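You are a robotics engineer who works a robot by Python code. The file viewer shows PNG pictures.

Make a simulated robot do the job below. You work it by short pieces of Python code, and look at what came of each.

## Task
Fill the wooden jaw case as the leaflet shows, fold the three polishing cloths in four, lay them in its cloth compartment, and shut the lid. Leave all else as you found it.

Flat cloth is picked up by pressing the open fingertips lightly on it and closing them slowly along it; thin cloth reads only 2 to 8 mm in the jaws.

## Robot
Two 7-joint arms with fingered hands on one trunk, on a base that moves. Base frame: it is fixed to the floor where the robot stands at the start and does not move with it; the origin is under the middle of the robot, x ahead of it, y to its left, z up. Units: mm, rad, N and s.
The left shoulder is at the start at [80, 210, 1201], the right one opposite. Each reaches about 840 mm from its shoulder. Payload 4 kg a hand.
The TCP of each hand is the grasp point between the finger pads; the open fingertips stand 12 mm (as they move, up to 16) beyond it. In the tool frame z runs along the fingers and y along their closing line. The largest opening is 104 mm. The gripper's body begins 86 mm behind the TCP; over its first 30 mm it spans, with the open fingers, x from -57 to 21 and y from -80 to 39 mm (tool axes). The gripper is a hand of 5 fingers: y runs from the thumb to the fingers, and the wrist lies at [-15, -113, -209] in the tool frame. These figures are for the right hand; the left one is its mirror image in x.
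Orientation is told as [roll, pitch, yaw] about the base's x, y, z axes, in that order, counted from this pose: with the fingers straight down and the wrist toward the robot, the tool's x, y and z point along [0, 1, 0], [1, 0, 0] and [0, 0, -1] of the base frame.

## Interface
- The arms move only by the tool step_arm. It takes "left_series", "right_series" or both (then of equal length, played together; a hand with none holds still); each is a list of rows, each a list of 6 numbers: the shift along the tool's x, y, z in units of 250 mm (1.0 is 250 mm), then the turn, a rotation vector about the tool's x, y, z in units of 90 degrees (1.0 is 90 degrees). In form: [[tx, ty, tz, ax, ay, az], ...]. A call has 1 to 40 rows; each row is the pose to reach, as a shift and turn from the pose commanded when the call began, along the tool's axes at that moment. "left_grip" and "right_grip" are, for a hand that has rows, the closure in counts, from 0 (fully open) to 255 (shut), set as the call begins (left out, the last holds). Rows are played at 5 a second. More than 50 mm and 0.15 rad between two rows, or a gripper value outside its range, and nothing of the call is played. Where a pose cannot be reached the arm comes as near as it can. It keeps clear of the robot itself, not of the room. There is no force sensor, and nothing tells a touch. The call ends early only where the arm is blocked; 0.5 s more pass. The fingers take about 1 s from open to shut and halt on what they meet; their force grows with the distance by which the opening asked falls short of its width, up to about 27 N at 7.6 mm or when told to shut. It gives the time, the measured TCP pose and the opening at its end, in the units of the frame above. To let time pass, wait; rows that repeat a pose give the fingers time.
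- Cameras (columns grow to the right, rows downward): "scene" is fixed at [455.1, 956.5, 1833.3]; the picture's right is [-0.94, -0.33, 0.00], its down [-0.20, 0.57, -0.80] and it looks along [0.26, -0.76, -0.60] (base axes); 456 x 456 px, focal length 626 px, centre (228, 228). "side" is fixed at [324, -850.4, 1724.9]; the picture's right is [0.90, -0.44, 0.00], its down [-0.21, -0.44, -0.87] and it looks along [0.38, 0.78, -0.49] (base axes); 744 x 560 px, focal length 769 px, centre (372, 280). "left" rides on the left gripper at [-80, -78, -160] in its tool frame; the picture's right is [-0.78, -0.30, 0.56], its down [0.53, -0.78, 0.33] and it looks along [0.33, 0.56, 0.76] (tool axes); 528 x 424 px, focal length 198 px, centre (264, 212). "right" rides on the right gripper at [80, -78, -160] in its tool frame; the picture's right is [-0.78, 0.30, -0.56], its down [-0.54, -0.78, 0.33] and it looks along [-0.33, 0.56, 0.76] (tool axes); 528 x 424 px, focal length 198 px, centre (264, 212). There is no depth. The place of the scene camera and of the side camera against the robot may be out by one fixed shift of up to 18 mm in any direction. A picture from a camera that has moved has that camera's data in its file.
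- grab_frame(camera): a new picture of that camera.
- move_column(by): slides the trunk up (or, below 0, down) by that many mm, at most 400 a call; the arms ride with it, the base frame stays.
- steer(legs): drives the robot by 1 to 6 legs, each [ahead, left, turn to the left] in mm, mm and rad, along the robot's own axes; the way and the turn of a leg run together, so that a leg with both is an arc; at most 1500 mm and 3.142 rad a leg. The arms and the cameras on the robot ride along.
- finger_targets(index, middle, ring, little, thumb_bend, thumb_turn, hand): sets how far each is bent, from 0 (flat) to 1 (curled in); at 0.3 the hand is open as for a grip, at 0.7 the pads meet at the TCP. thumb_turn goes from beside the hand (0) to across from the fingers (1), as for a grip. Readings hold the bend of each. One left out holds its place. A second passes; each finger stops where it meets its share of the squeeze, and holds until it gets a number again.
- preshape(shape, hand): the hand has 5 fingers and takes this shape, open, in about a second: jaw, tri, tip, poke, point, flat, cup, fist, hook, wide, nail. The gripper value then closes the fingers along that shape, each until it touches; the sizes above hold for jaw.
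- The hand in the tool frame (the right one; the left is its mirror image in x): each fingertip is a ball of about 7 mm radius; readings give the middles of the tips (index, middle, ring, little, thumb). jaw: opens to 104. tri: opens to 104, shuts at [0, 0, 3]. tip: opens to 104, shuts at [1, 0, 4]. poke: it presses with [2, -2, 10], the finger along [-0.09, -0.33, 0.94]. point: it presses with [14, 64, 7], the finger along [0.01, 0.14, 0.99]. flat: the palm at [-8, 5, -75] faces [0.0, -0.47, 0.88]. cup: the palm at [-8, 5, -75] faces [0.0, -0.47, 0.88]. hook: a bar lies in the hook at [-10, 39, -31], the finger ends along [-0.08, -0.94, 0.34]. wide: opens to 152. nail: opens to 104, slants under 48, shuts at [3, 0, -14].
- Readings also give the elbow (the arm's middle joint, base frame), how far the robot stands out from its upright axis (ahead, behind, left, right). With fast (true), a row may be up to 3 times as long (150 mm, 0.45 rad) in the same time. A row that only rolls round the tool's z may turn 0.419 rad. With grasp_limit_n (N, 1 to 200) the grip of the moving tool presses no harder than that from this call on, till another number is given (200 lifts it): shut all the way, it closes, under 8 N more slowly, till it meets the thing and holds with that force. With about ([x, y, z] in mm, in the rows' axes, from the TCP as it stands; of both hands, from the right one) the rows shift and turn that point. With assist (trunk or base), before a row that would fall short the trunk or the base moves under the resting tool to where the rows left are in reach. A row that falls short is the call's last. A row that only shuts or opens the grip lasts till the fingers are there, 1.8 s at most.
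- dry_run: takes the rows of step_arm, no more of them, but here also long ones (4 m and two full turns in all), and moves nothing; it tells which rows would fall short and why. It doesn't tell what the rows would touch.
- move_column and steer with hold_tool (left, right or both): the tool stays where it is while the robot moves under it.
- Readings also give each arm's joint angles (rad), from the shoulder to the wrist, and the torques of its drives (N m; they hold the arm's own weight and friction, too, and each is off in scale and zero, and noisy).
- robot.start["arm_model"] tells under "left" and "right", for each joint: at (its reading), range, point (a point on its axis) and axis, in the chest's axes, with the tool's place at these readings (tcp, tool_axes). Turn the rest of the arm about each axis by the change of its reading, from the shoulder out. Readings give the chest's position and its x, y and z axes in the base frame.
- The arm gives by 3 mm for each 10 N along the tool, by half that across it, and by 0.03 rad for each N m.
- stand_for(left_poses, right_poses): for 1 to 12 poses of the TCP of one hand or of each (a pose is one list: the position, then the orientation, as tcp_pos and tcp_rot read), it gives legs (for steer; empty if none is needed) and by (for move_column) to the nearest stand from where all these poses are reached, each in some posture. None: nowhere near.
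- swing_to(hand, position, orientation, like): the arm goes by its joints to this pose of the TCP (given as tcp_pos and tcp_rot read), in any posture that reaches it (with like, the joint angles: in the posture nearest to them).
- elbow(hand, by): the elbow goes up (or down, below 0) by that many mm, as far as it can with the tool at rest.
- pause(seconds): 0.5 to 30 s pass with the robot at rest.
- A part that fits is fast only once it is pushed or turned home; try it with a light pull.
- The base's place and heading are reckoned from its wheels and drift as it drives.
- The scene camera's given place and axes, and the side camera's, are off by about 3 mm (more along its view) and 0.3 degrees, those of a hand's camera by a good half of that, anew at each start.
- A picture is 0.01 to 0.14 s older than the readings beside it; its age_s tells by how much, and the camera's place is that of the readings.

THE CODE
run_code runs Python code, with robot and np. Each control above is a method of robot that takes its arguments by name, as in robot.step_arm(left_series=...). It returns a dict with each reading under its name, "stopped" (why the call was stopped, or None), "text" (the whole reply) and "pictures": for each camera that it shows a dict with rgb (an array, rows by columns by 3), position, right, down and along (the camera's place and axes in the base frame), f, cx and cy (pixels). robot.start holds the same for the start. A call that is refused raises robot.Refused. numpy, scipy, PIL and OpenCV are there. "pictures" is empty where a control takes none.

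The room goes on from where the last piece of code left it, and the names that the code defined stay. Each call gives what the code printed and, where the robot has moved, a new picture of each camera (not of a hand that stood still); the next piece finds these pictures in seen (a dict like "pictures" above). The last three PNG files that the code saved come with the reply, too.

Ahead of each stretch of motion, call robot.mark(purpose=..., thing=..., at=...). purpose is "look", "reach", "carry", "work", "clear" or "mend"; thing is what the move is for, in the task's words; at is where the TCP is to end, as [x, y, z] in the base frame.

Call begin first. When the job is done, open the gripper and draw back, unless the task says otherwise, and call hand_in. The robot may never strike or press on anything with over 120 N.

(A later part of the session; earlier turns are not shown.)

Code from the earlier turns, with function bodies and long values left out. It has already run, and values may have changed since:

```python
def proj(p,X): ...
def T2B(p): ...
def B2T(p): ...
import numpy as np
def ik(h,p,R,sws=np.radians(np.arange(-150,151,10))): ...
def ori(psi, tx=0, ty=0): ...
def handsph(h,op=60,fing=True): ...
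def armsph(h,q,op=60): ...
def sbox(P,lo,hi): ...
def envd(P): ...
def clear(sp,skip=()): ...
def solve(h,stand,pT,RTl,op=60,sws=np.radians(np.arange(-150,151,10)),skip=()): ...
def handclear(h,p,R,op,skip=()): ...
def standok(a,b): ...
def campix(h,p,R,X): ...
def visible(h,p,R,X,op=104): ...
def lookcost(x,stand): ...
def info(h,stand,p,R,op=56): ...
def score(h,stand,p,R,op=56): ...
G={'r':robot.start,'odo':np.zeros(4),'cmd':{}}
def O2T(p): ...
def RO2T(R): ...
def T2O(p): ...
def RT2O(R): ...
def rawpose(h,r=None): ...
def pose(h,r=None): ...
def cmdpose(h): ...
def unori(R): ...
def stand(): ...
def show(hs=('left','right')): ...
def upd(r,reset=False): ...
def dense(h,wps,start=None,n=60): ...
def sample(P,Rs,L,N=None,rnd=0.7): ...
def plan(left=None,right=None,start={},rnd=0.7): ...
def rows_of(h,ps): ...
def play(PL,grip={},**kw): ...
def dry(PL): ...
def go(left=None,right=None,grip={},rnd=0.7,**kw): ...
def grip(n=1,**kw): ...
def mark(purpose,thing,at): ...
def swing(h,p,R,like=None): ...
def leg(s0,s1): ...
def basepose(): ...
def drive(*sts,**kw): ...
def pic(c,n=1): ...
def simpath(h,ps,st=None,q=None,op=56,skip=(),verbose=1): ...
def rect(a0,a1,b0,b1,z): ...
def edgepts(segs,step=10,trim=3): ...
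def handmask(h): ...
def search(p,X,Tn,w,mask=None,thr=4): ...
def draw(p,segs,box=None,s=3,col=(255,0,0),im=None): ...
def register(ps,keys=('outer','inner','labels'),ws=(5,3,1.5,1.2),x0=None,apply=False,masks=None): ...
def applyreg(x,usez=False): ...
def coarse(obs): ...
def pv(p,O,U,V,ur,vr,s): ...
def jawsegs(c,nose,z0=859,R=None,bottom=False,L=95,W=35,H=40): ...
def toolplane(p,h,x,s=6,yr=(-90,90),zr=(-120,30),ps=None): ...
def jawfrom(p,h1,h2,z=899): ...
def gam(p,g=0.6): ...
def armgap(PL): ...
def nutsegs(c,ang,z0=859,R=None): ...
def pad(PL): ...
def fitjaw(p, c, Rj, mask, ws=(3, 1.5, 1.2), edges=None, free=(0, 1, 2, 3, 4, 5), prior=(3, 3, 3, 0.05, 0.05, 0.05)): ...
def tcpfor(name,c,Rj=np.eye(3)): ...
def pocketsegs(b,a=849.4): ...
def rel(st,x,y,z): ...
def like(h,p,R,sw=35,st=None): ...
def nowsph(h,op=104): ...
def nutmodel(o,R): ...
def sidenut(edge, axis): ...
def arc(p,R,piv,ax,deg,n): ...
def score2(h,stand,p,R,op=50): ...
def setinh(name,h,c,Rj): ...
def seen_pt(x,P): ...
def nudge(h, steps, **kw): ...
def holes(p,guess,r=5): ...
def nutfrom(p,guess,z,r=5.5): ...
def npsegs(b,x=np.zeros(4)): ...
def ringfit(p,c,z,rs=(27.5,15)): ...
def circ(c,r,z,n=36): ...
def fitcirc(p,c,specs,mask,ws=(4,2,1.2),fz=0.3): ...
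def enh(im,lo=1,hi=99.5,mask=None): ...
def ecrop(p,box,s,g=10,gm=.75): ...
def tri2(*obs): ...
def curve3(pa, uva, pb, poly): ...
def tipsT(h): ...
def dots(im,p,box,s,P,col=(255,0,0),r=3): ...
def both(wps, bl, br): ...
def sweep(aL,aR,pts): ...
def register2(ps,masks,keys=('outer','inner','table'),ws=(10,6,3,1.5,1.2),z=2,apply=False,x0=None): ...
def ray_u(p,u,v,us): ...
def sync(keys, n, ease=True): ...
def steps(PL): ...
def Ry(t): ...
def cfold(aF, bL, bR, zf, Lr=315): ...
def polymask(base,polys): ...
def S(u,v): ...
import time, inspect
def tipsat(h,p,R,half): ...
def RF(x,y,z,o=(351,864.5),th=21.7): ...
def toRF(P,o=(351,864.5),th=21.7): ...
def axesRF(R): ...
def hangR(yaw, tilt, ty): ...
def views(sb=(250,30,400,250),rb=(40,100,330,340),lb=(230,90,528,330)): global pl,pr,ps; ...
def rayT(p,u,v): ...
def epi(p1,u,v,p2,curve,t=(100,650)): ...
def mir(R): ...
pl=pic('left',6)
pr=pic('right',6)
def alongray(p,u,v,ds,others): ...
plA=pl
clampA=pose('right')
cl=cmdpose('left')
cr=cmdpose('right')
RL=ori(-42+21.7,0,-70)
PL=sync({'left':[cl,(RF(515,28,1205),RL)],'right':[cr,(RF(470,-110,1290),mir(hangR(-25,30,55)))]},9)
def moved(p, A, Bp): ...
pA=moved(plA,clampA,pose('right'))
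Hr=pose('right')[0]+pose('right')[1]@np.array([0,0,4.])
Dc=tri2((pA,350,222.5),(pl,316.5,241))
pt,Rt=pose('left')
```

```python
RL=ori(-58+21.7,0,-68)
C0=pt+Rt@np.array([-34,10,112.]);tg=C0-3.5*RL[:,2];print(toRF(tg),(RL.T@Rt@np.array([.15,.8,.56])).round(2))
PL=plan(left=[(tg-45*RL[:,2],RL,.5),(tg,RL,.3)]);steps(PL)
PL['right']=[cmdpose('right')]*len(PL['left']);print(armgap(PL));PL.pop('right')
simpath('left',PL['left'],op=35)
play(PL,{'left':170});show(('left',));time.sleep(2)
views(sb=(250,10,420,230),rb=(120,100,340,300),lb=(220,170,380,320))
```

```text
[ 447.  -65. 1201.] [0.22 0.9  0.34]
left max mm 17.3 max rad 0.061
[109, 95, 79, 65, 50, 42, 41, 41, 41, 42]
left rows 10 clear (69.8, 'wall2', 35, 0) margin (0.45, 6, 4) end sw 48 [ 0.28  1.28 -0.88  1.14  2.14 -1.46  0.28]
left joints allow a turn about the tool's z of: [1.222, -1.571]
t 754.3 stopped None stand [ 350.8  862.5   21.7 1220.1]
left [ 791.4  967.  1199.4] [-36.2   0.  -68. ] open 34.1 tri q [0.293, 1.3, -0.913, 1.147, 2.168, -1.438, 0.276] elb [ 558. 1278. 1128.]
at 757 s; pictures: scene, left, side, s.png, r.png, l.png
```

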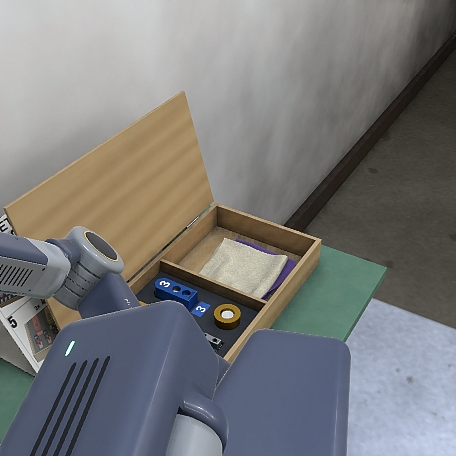

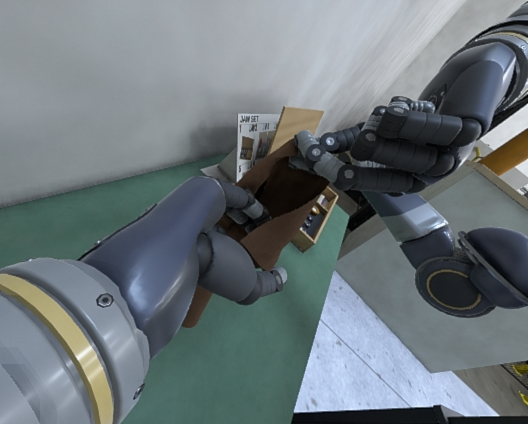

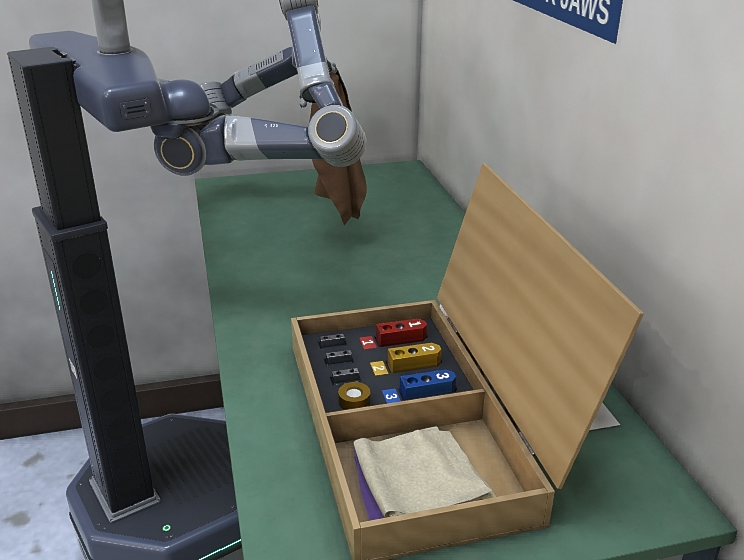

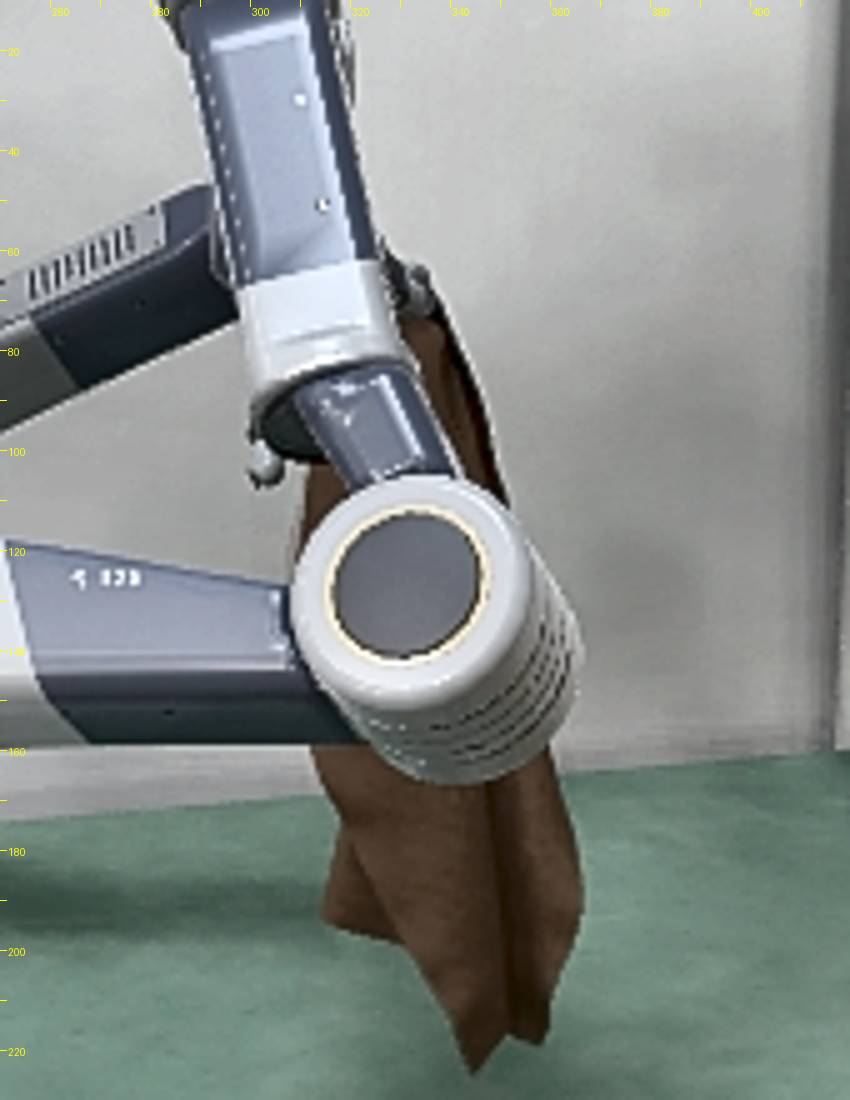

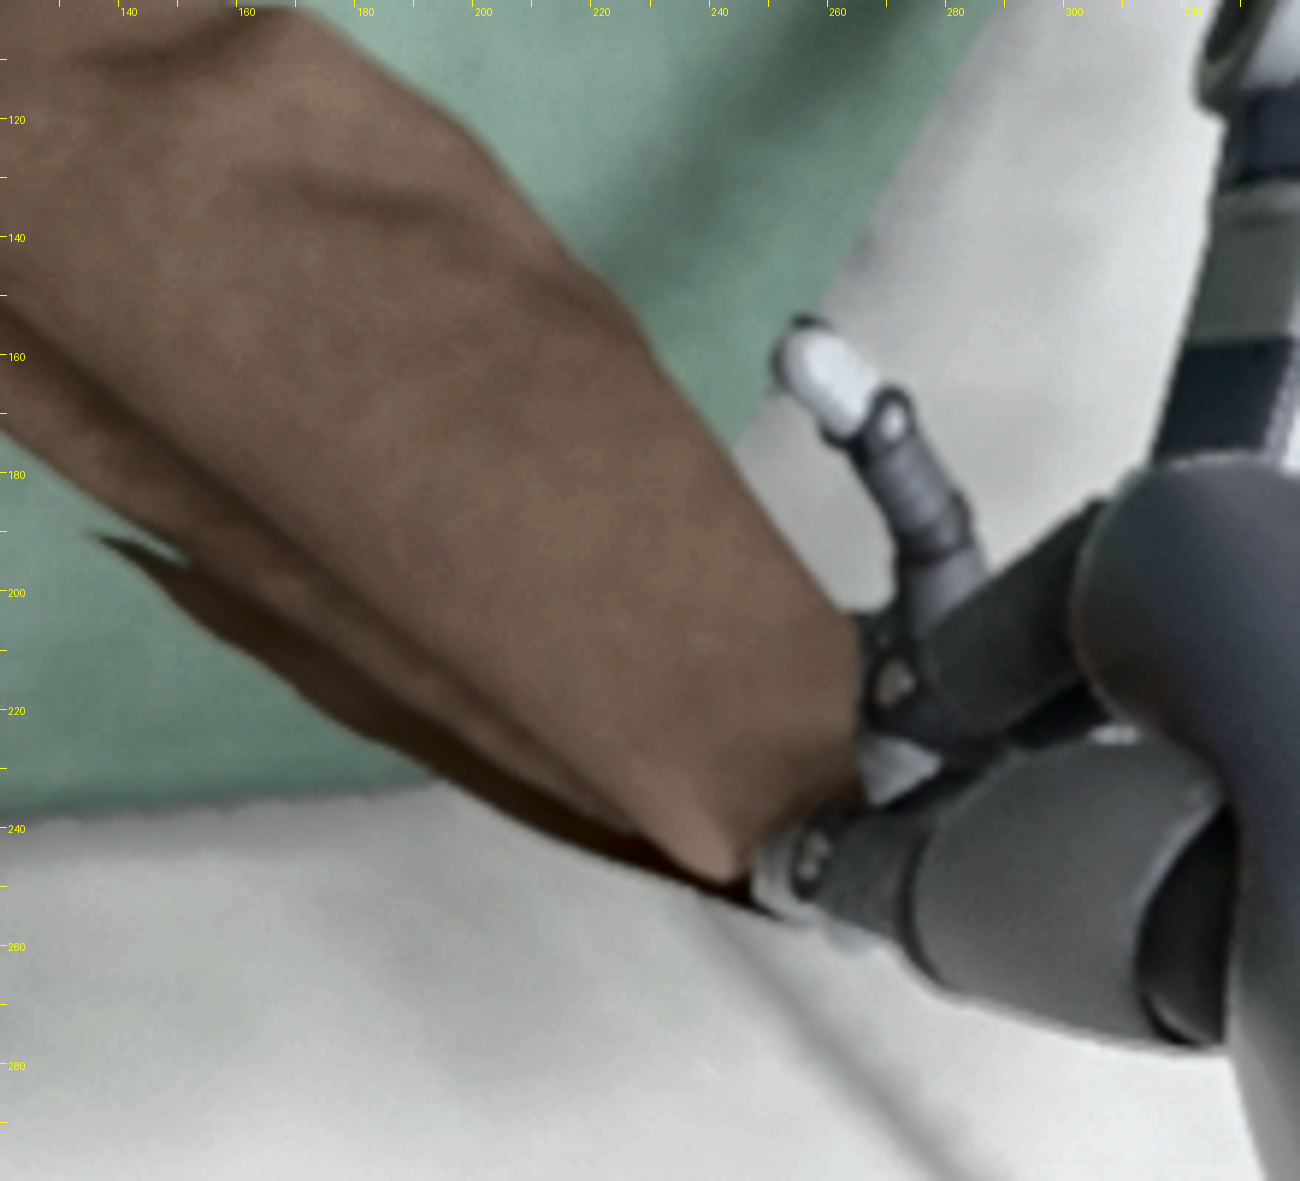

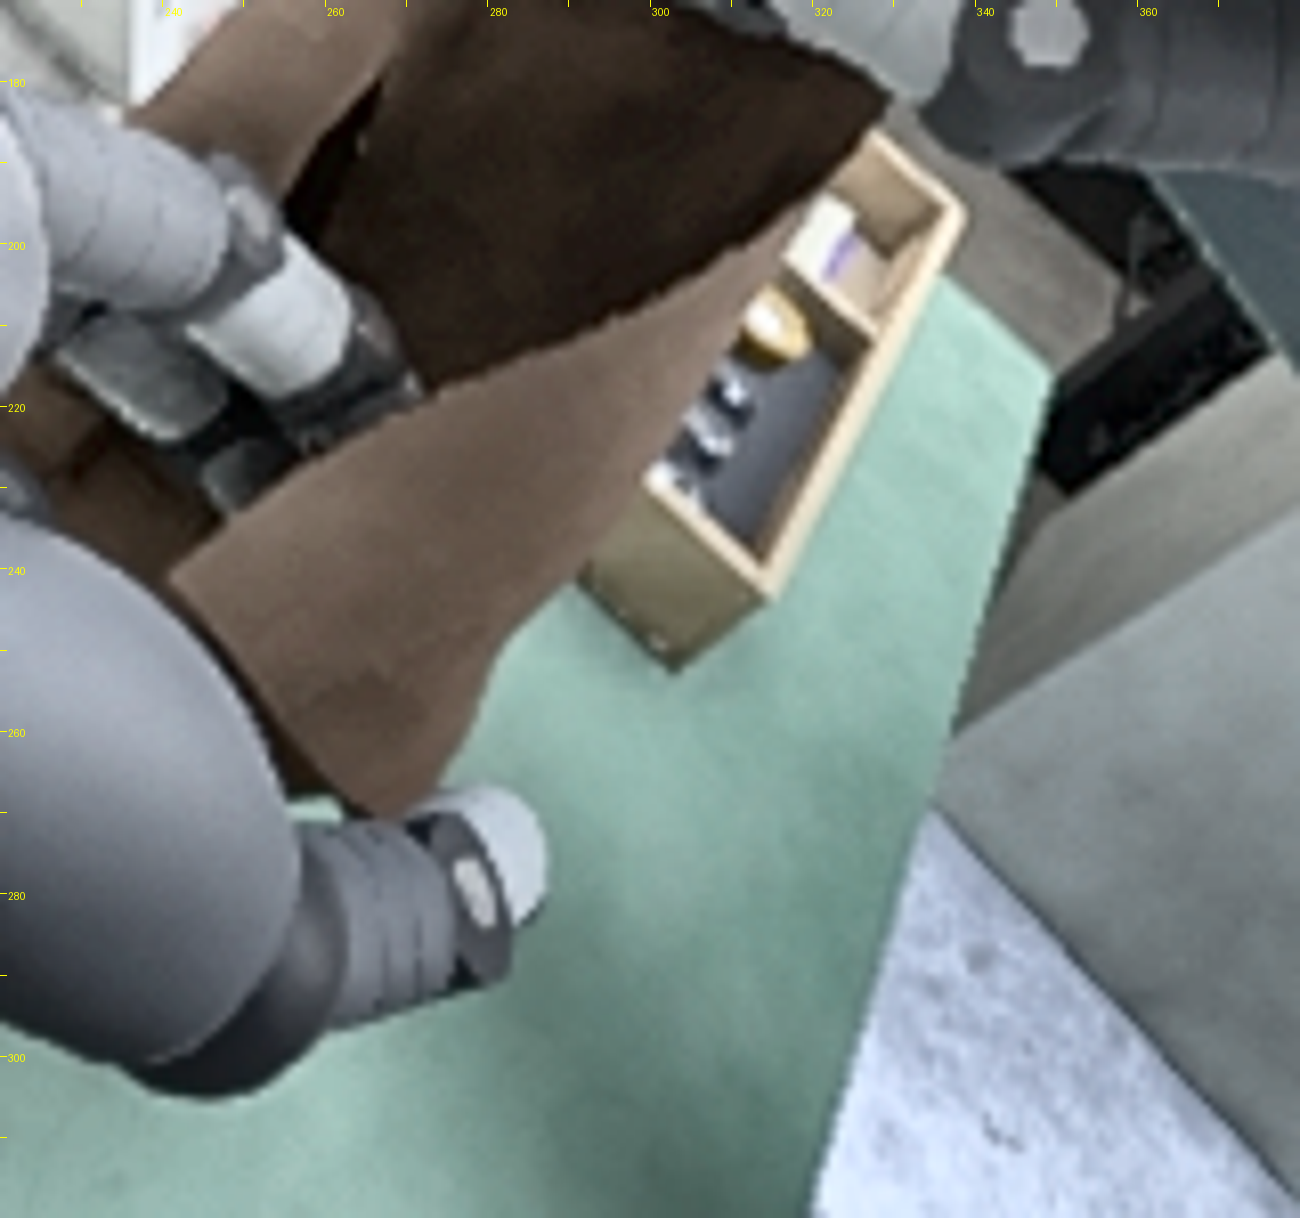

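```python
grip(left=255,n=2,grasp_limit_n=200);print(G['r']['left_fingertips']);time.sleep(1)
pl=pic('left',3);ecrop(pl,(220,170,380,320),6).save('l.png')
cl=cmdpose('left');cr=cmdpose('right');hd=21.7
KL=[cl,(RF(470,0,1235),ori(-48+hd,-3,-62)),(RF(510,32,1290),ori(-35+hd,-10,-52)),(RF(540,15,1322),ori(-25+hd,-18,-42))]
KR=[cr,(RF(512,-105,1268),ori(98+hd,15,-22)),(RF(542,-72,1228),ori(58+hd,3,22)),(RF(550,-28,1196),ori(22+hd,0,62))]
PL=sync({'left':KL,'right':KR},30);steps(PL);print(armgap(PL));print([int(np.linalg.norm(a[0]-b[0])) for a,b in zip(PL['left'],PL['right'])])
for h in PL: simpath(h,PL[h],op=3)
```

```text
left joints allow a turn about the tool's z of: [1.222, -1.571]
t 758.9 stopped None stand [ 350.8  862.5   21.7 1220. ]
left [ 791.4  966.9 1199.6] [-36.2   0.  -68.1] open 0.4 tri q [0.293, 1.3, -0.913, 1.147, 2.168, -1.44, 0.276] elb [ 558. 1278. 1128.]
[[-8.7, 1.5, 3.5], [7.6, 2.6, 5.4], [24.5, -7.2, -56.0], [35.9, -8.3, -62.1], [0.1, -6.6, 4.4]]
left max mm 10.2 max rad 0.047
right max mm 7.8 max rad 0.131
[40, 38, 36, 35, 35, 35, 35, 34, 33, 31, 28, 27, 29, 33, 36, 39, 44, 49, 54, 59, 64, 68, 73, 77, 81, 85, 89, 93, 97, 100]
[102, 102, 103, 104, 106, 108, 110, 112, 114, 116, 117, 118, 119, 120, 121, 122, 123, 124, 125, 125, 126, 126, 126, 127, 127, 128, 129, 130, 132, 133]
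left rows 30 clear (41.4, 'wall2', 35, 18) margin (0.57, 6, 0) end sw 51 [ 0.52  1.59 -0.73  1.48  1.44 -1.28  0.88]
right rows 30 clear (179.3, 'lid', 35, 29) margin (0.21, 6, 10) end sw 60 [ 0.67  1.37 -1.07  1.35  1.98 -1.06  0.53]
at 761 s; pictures: scene, left, side, l.png
```

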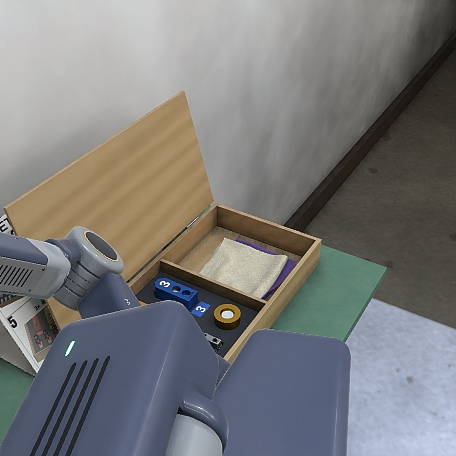

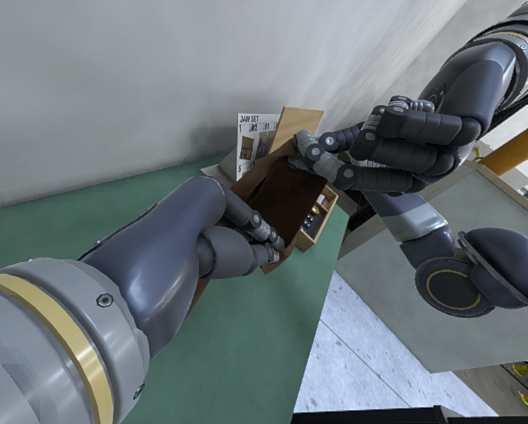

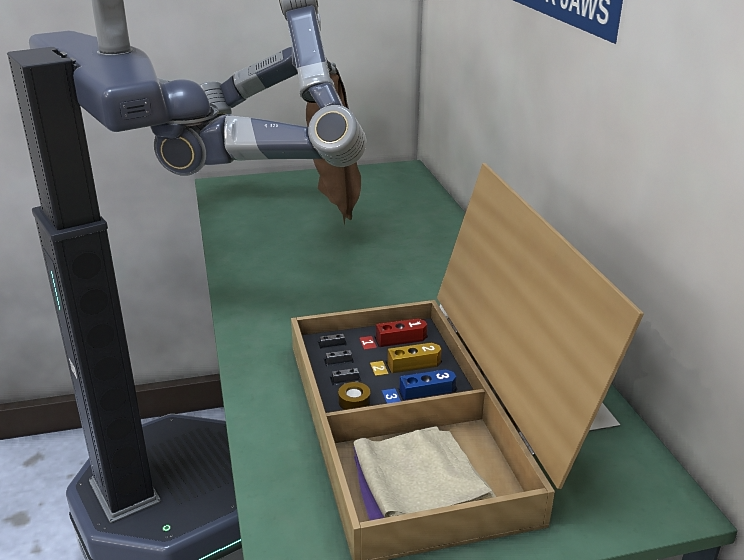

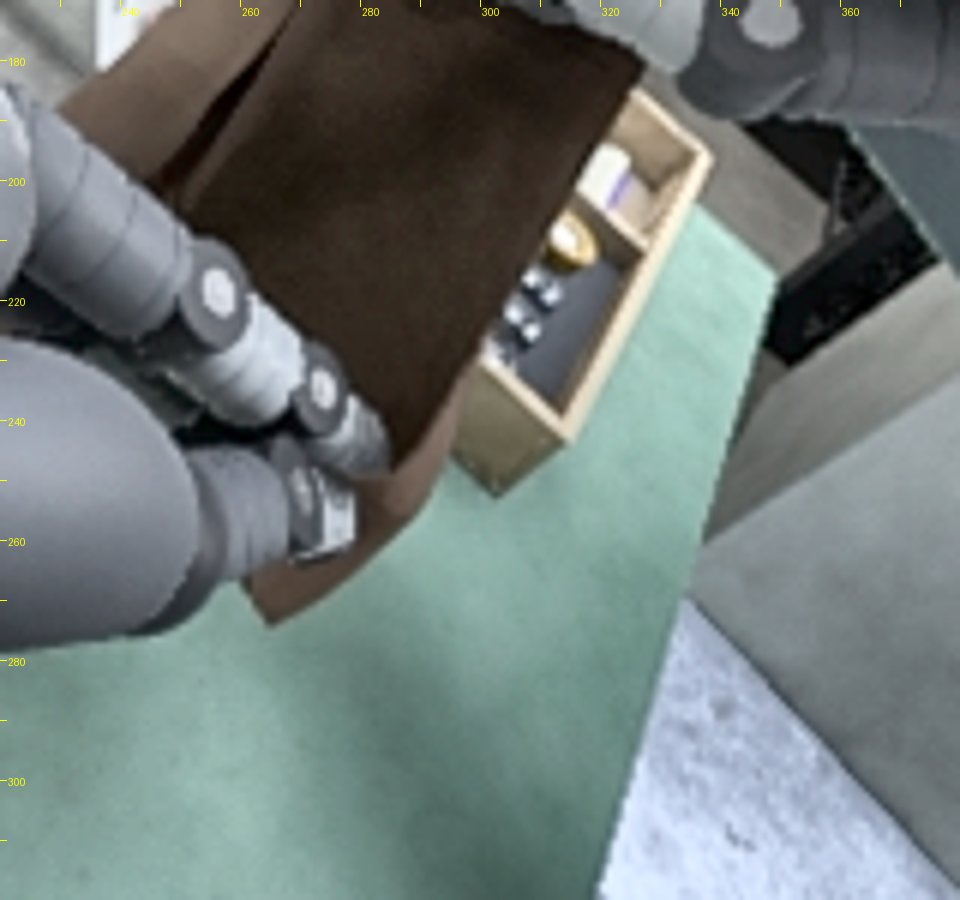

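```python
KL=[cl,(RF(468,12,1232),ori(-48+hd,-3,-62)),(RF(510,36,1288),ori(-35+hd,-10,-52)),(RF(540,12,1322),ori(-25+hd,-18,-42))]
KR=[cr,(RF(510,-105,1266),ori(96+hd,15,-20)),(RF(542,-72,1228),ori(58+hd,3,22)),(RF(550,-26,1199),ori(22+hd,0,62))]
PL=sync({'left':KL,'right':KR},29);steps(PL);g=armgap(PL);print(min(g));print([int(np.linalg.norm(a[0]-b[0])) for a,b in zip(PL['left'],PL['right'])])
mark('work','brown polishing cloth, hang it by one corner and find the next along the hem',tuple(KL[-1][0]))
if min(g)>25:
    play(PL);show();time.sleep(3)
    views(sb=(270,10,440,260),rb=(60,20,380,380),lb=(200,80,528,424))
```

```text
left max mm 10.3 max rad 0.049
right max mm 8.1 max rad 0.129
38
[102, 104, 105, 108, 111, 114, 118, 121, 124, 127, 129, 130, 130, 130, 129, 129, 128, 127, 127, 126, 125, 124, 124, 124, 124, 125, 126, 127, 129]
left joints allow a turn about the tool's z of: [2.094, -0.175] | right joints allow a turn about the tool's z of: [1.745, -1.745]
t 767.6 stopped None stand [ 351.4  865.4   21.7 1219.9]
left [ 849.9 1074.9 1318.1] [ -2.9 -17.6 -41.3] open 0.4 tri q [0.642, 1.731, -0.937, 1.492, 1.628, -1.089, 0.895] elb [ 485. 1349. 1260.]
right [ 868.8 1043.6 1202.6] [44.2 -0.5 62.2] open 0.0 tri q [0.62, 1.304, -0.935, 1.356, 1.861, -1.141, 0.574] elb [ 773.  617. 1130.]
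at 769 s; pictures: scene, right, left, side, s.png, r.png, l.png
```

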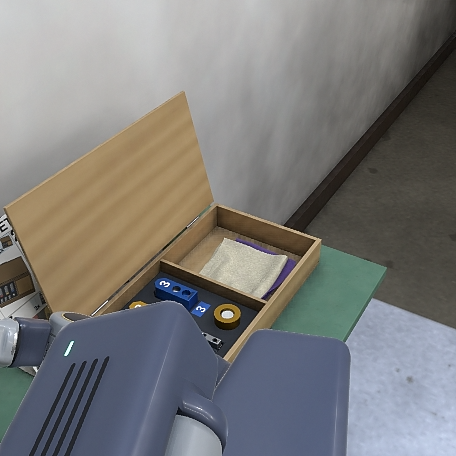

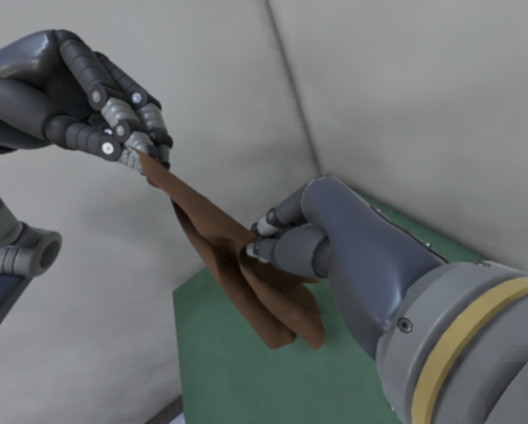

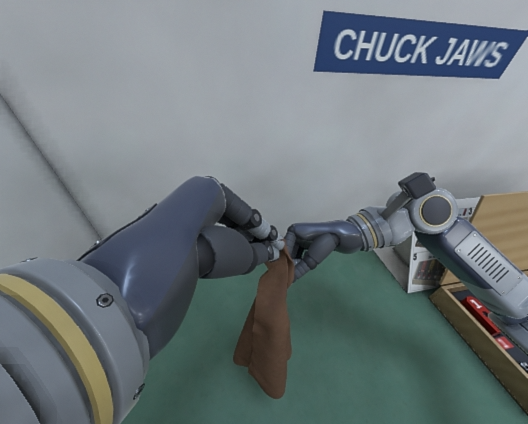

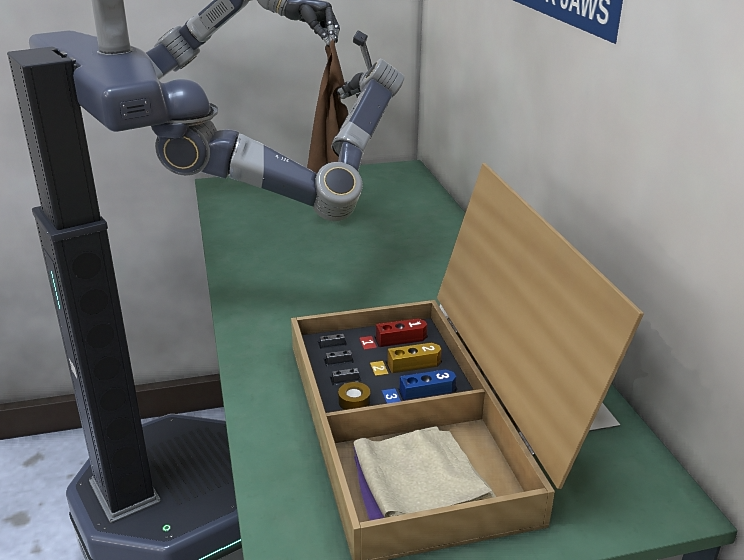

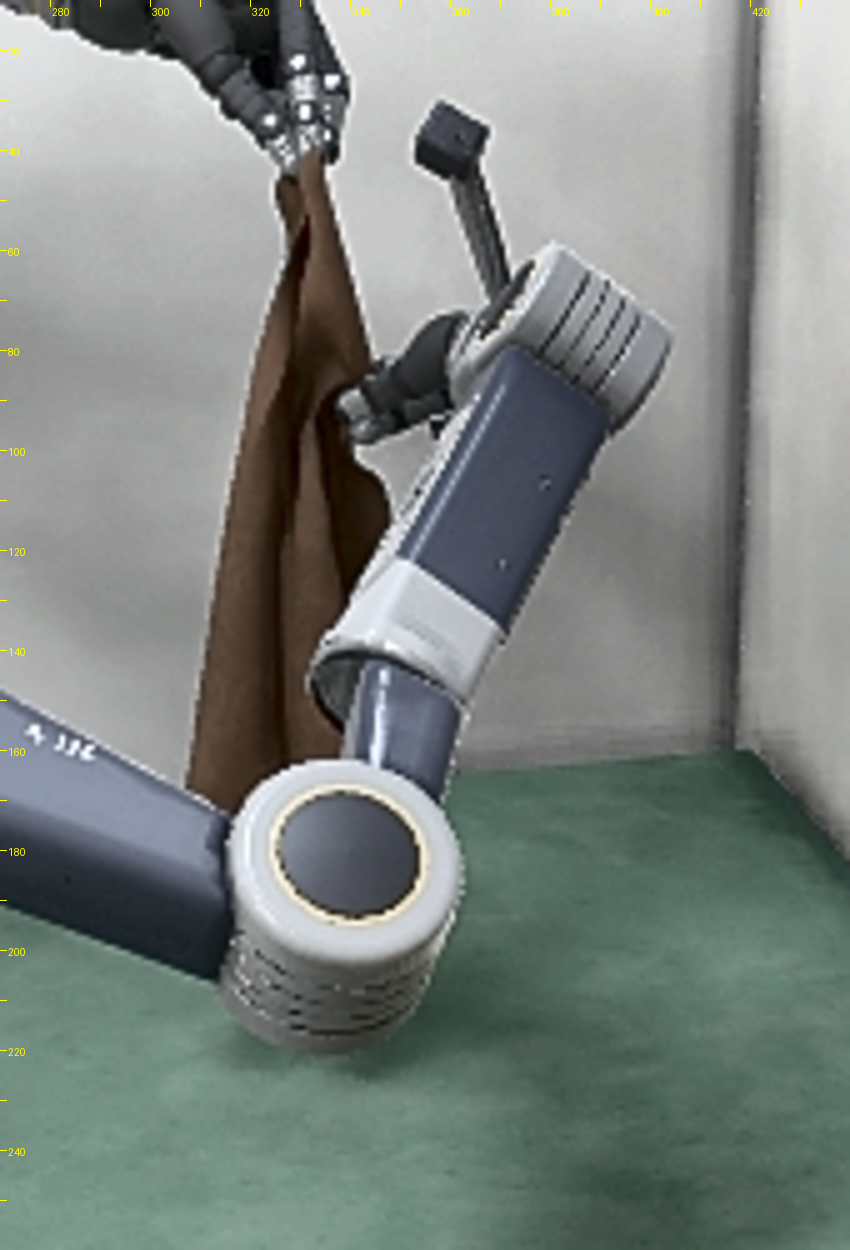

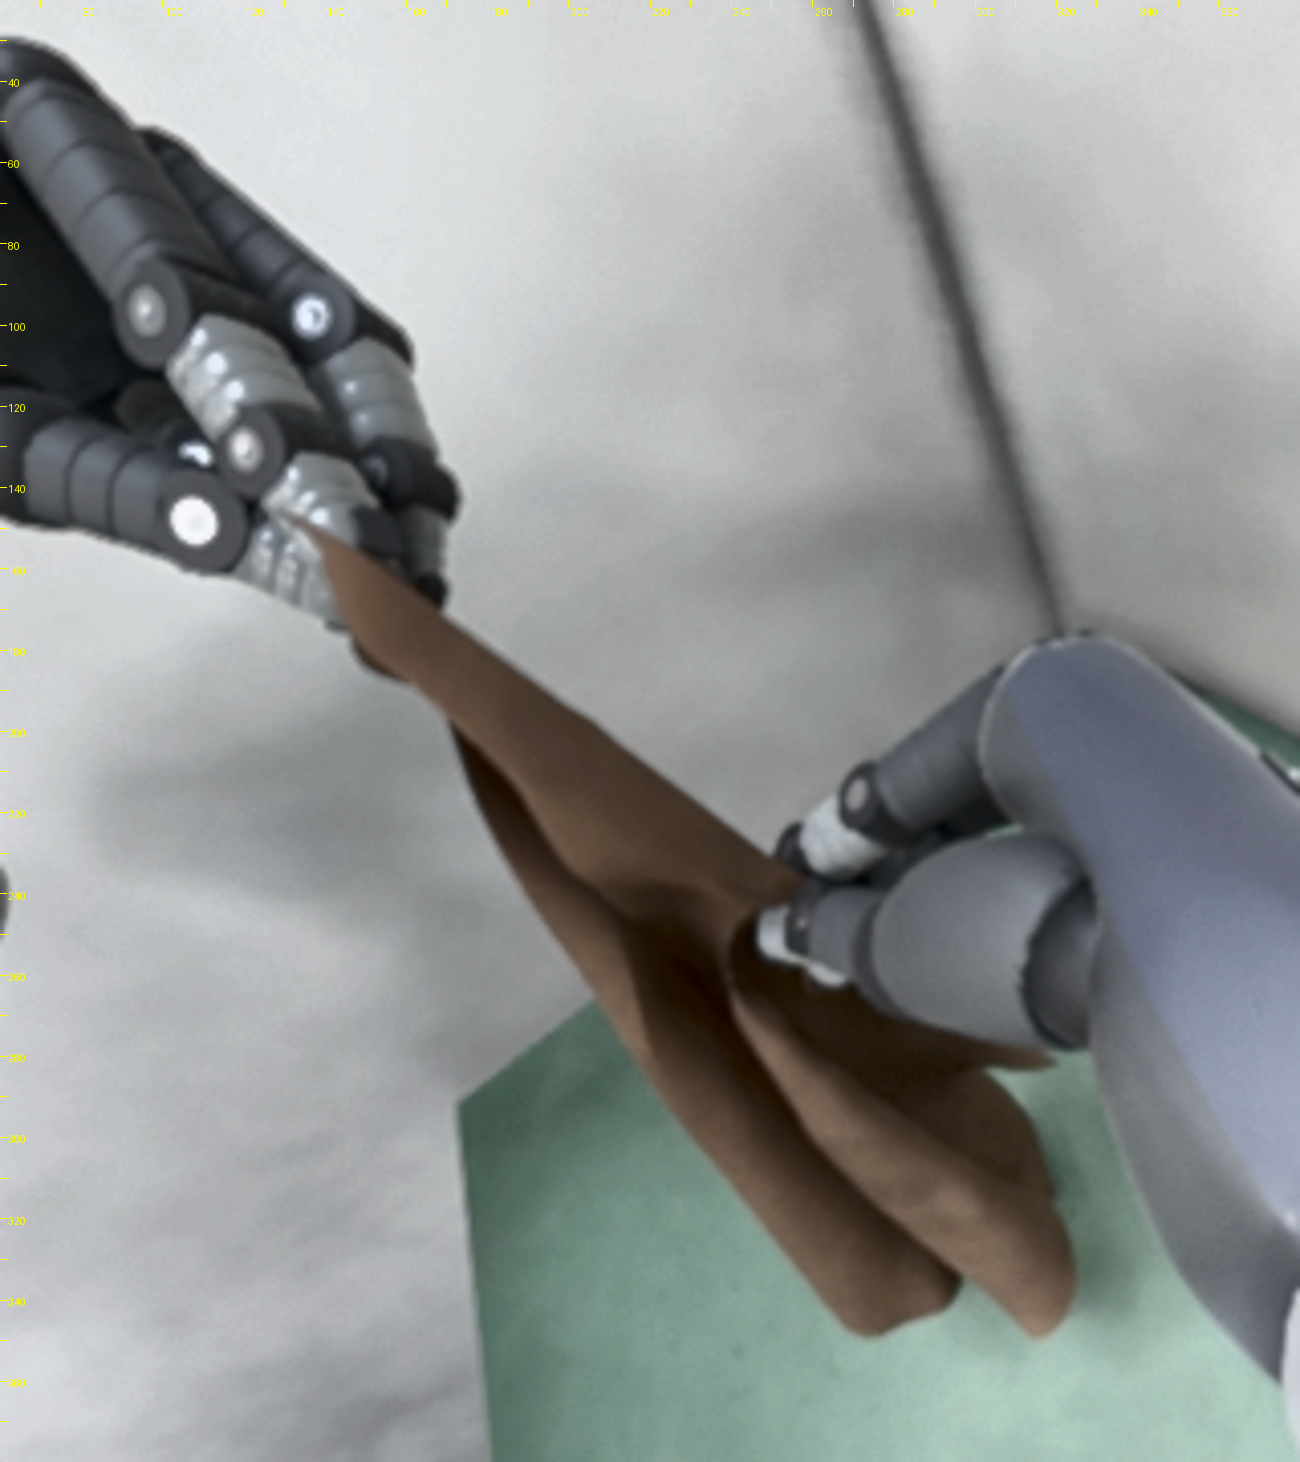

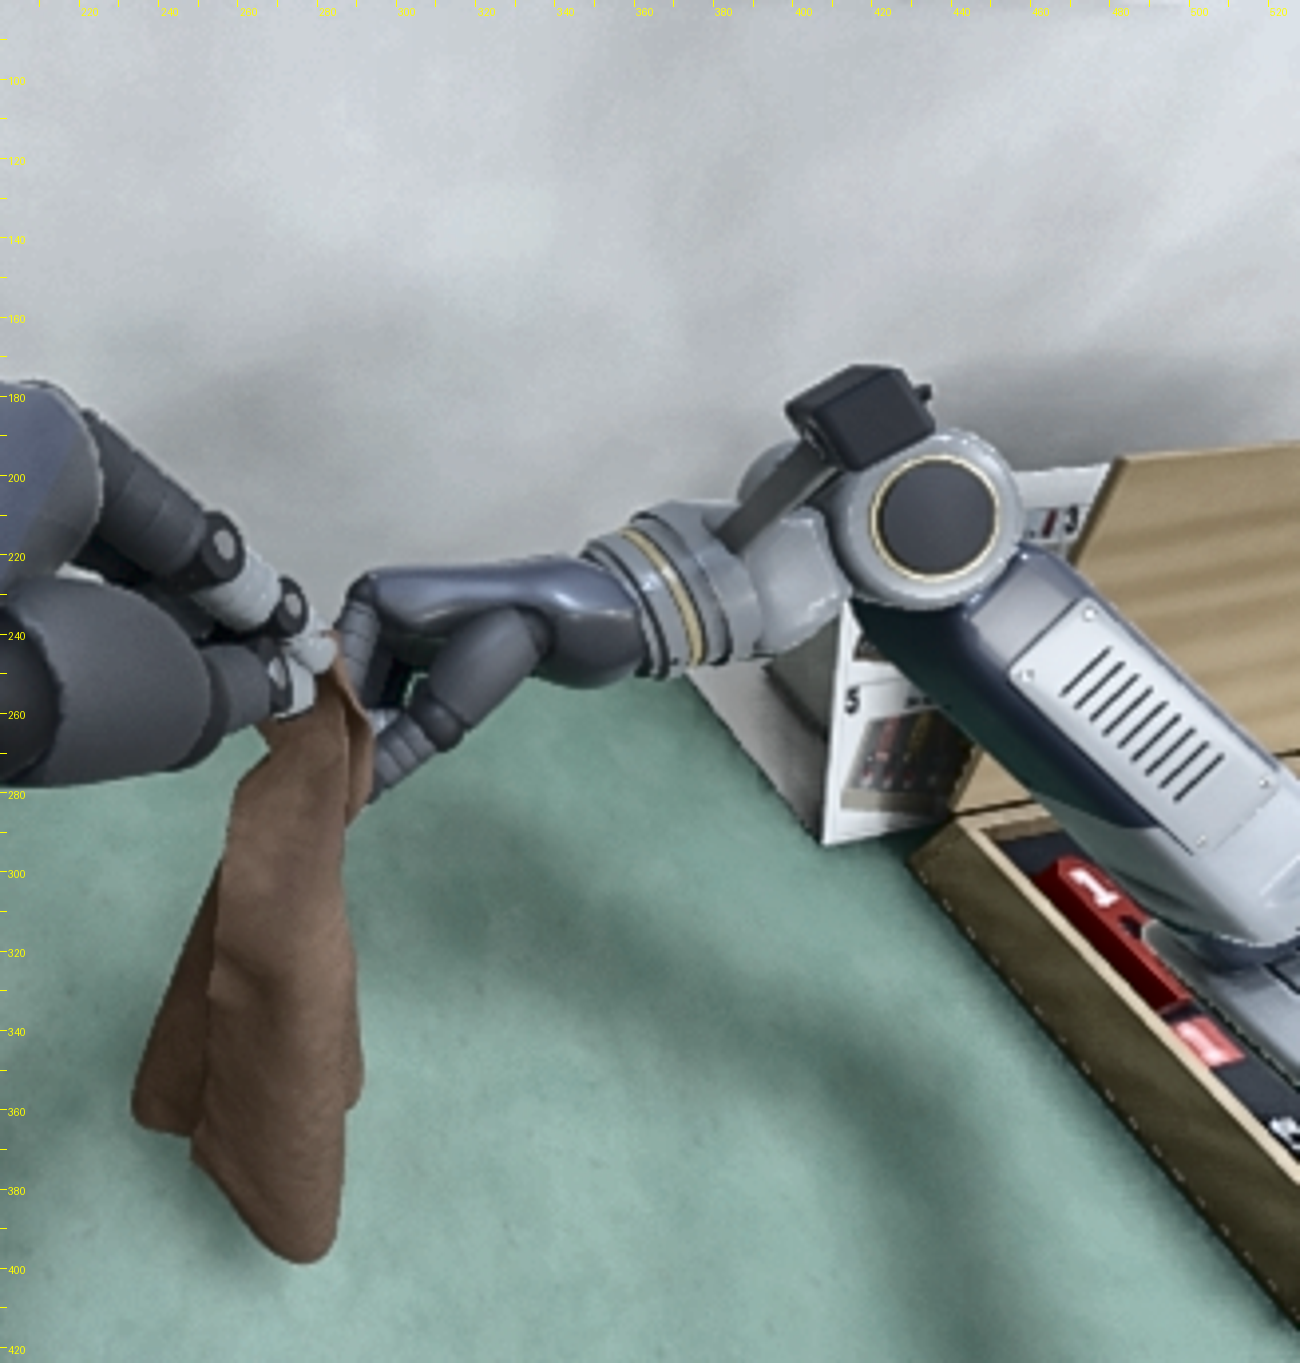

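```python
grip(right=205,n=1);time.sleep(3)
views(sb=(270,10,440,260),rb=(100,100,380,380),lb=(200,200,400,424))
```

```text
right joints allow a turn about the tool's z of: [1.745, -1.745]
t 770.5 stopped None stand [ 351.4  865.3   21.7 1219.9]
right [ 871.6 1042.8 1198.9] [43.7  0.  62.1] open 22.0 tri q [0.623, 1.299, -0.939, 1.356, 1.857, -1.143, 0.569] elb [ 771.  610. 1128.]
at 772 s; pictures: scene, right, left, side, s.png, r.png, l.png
```

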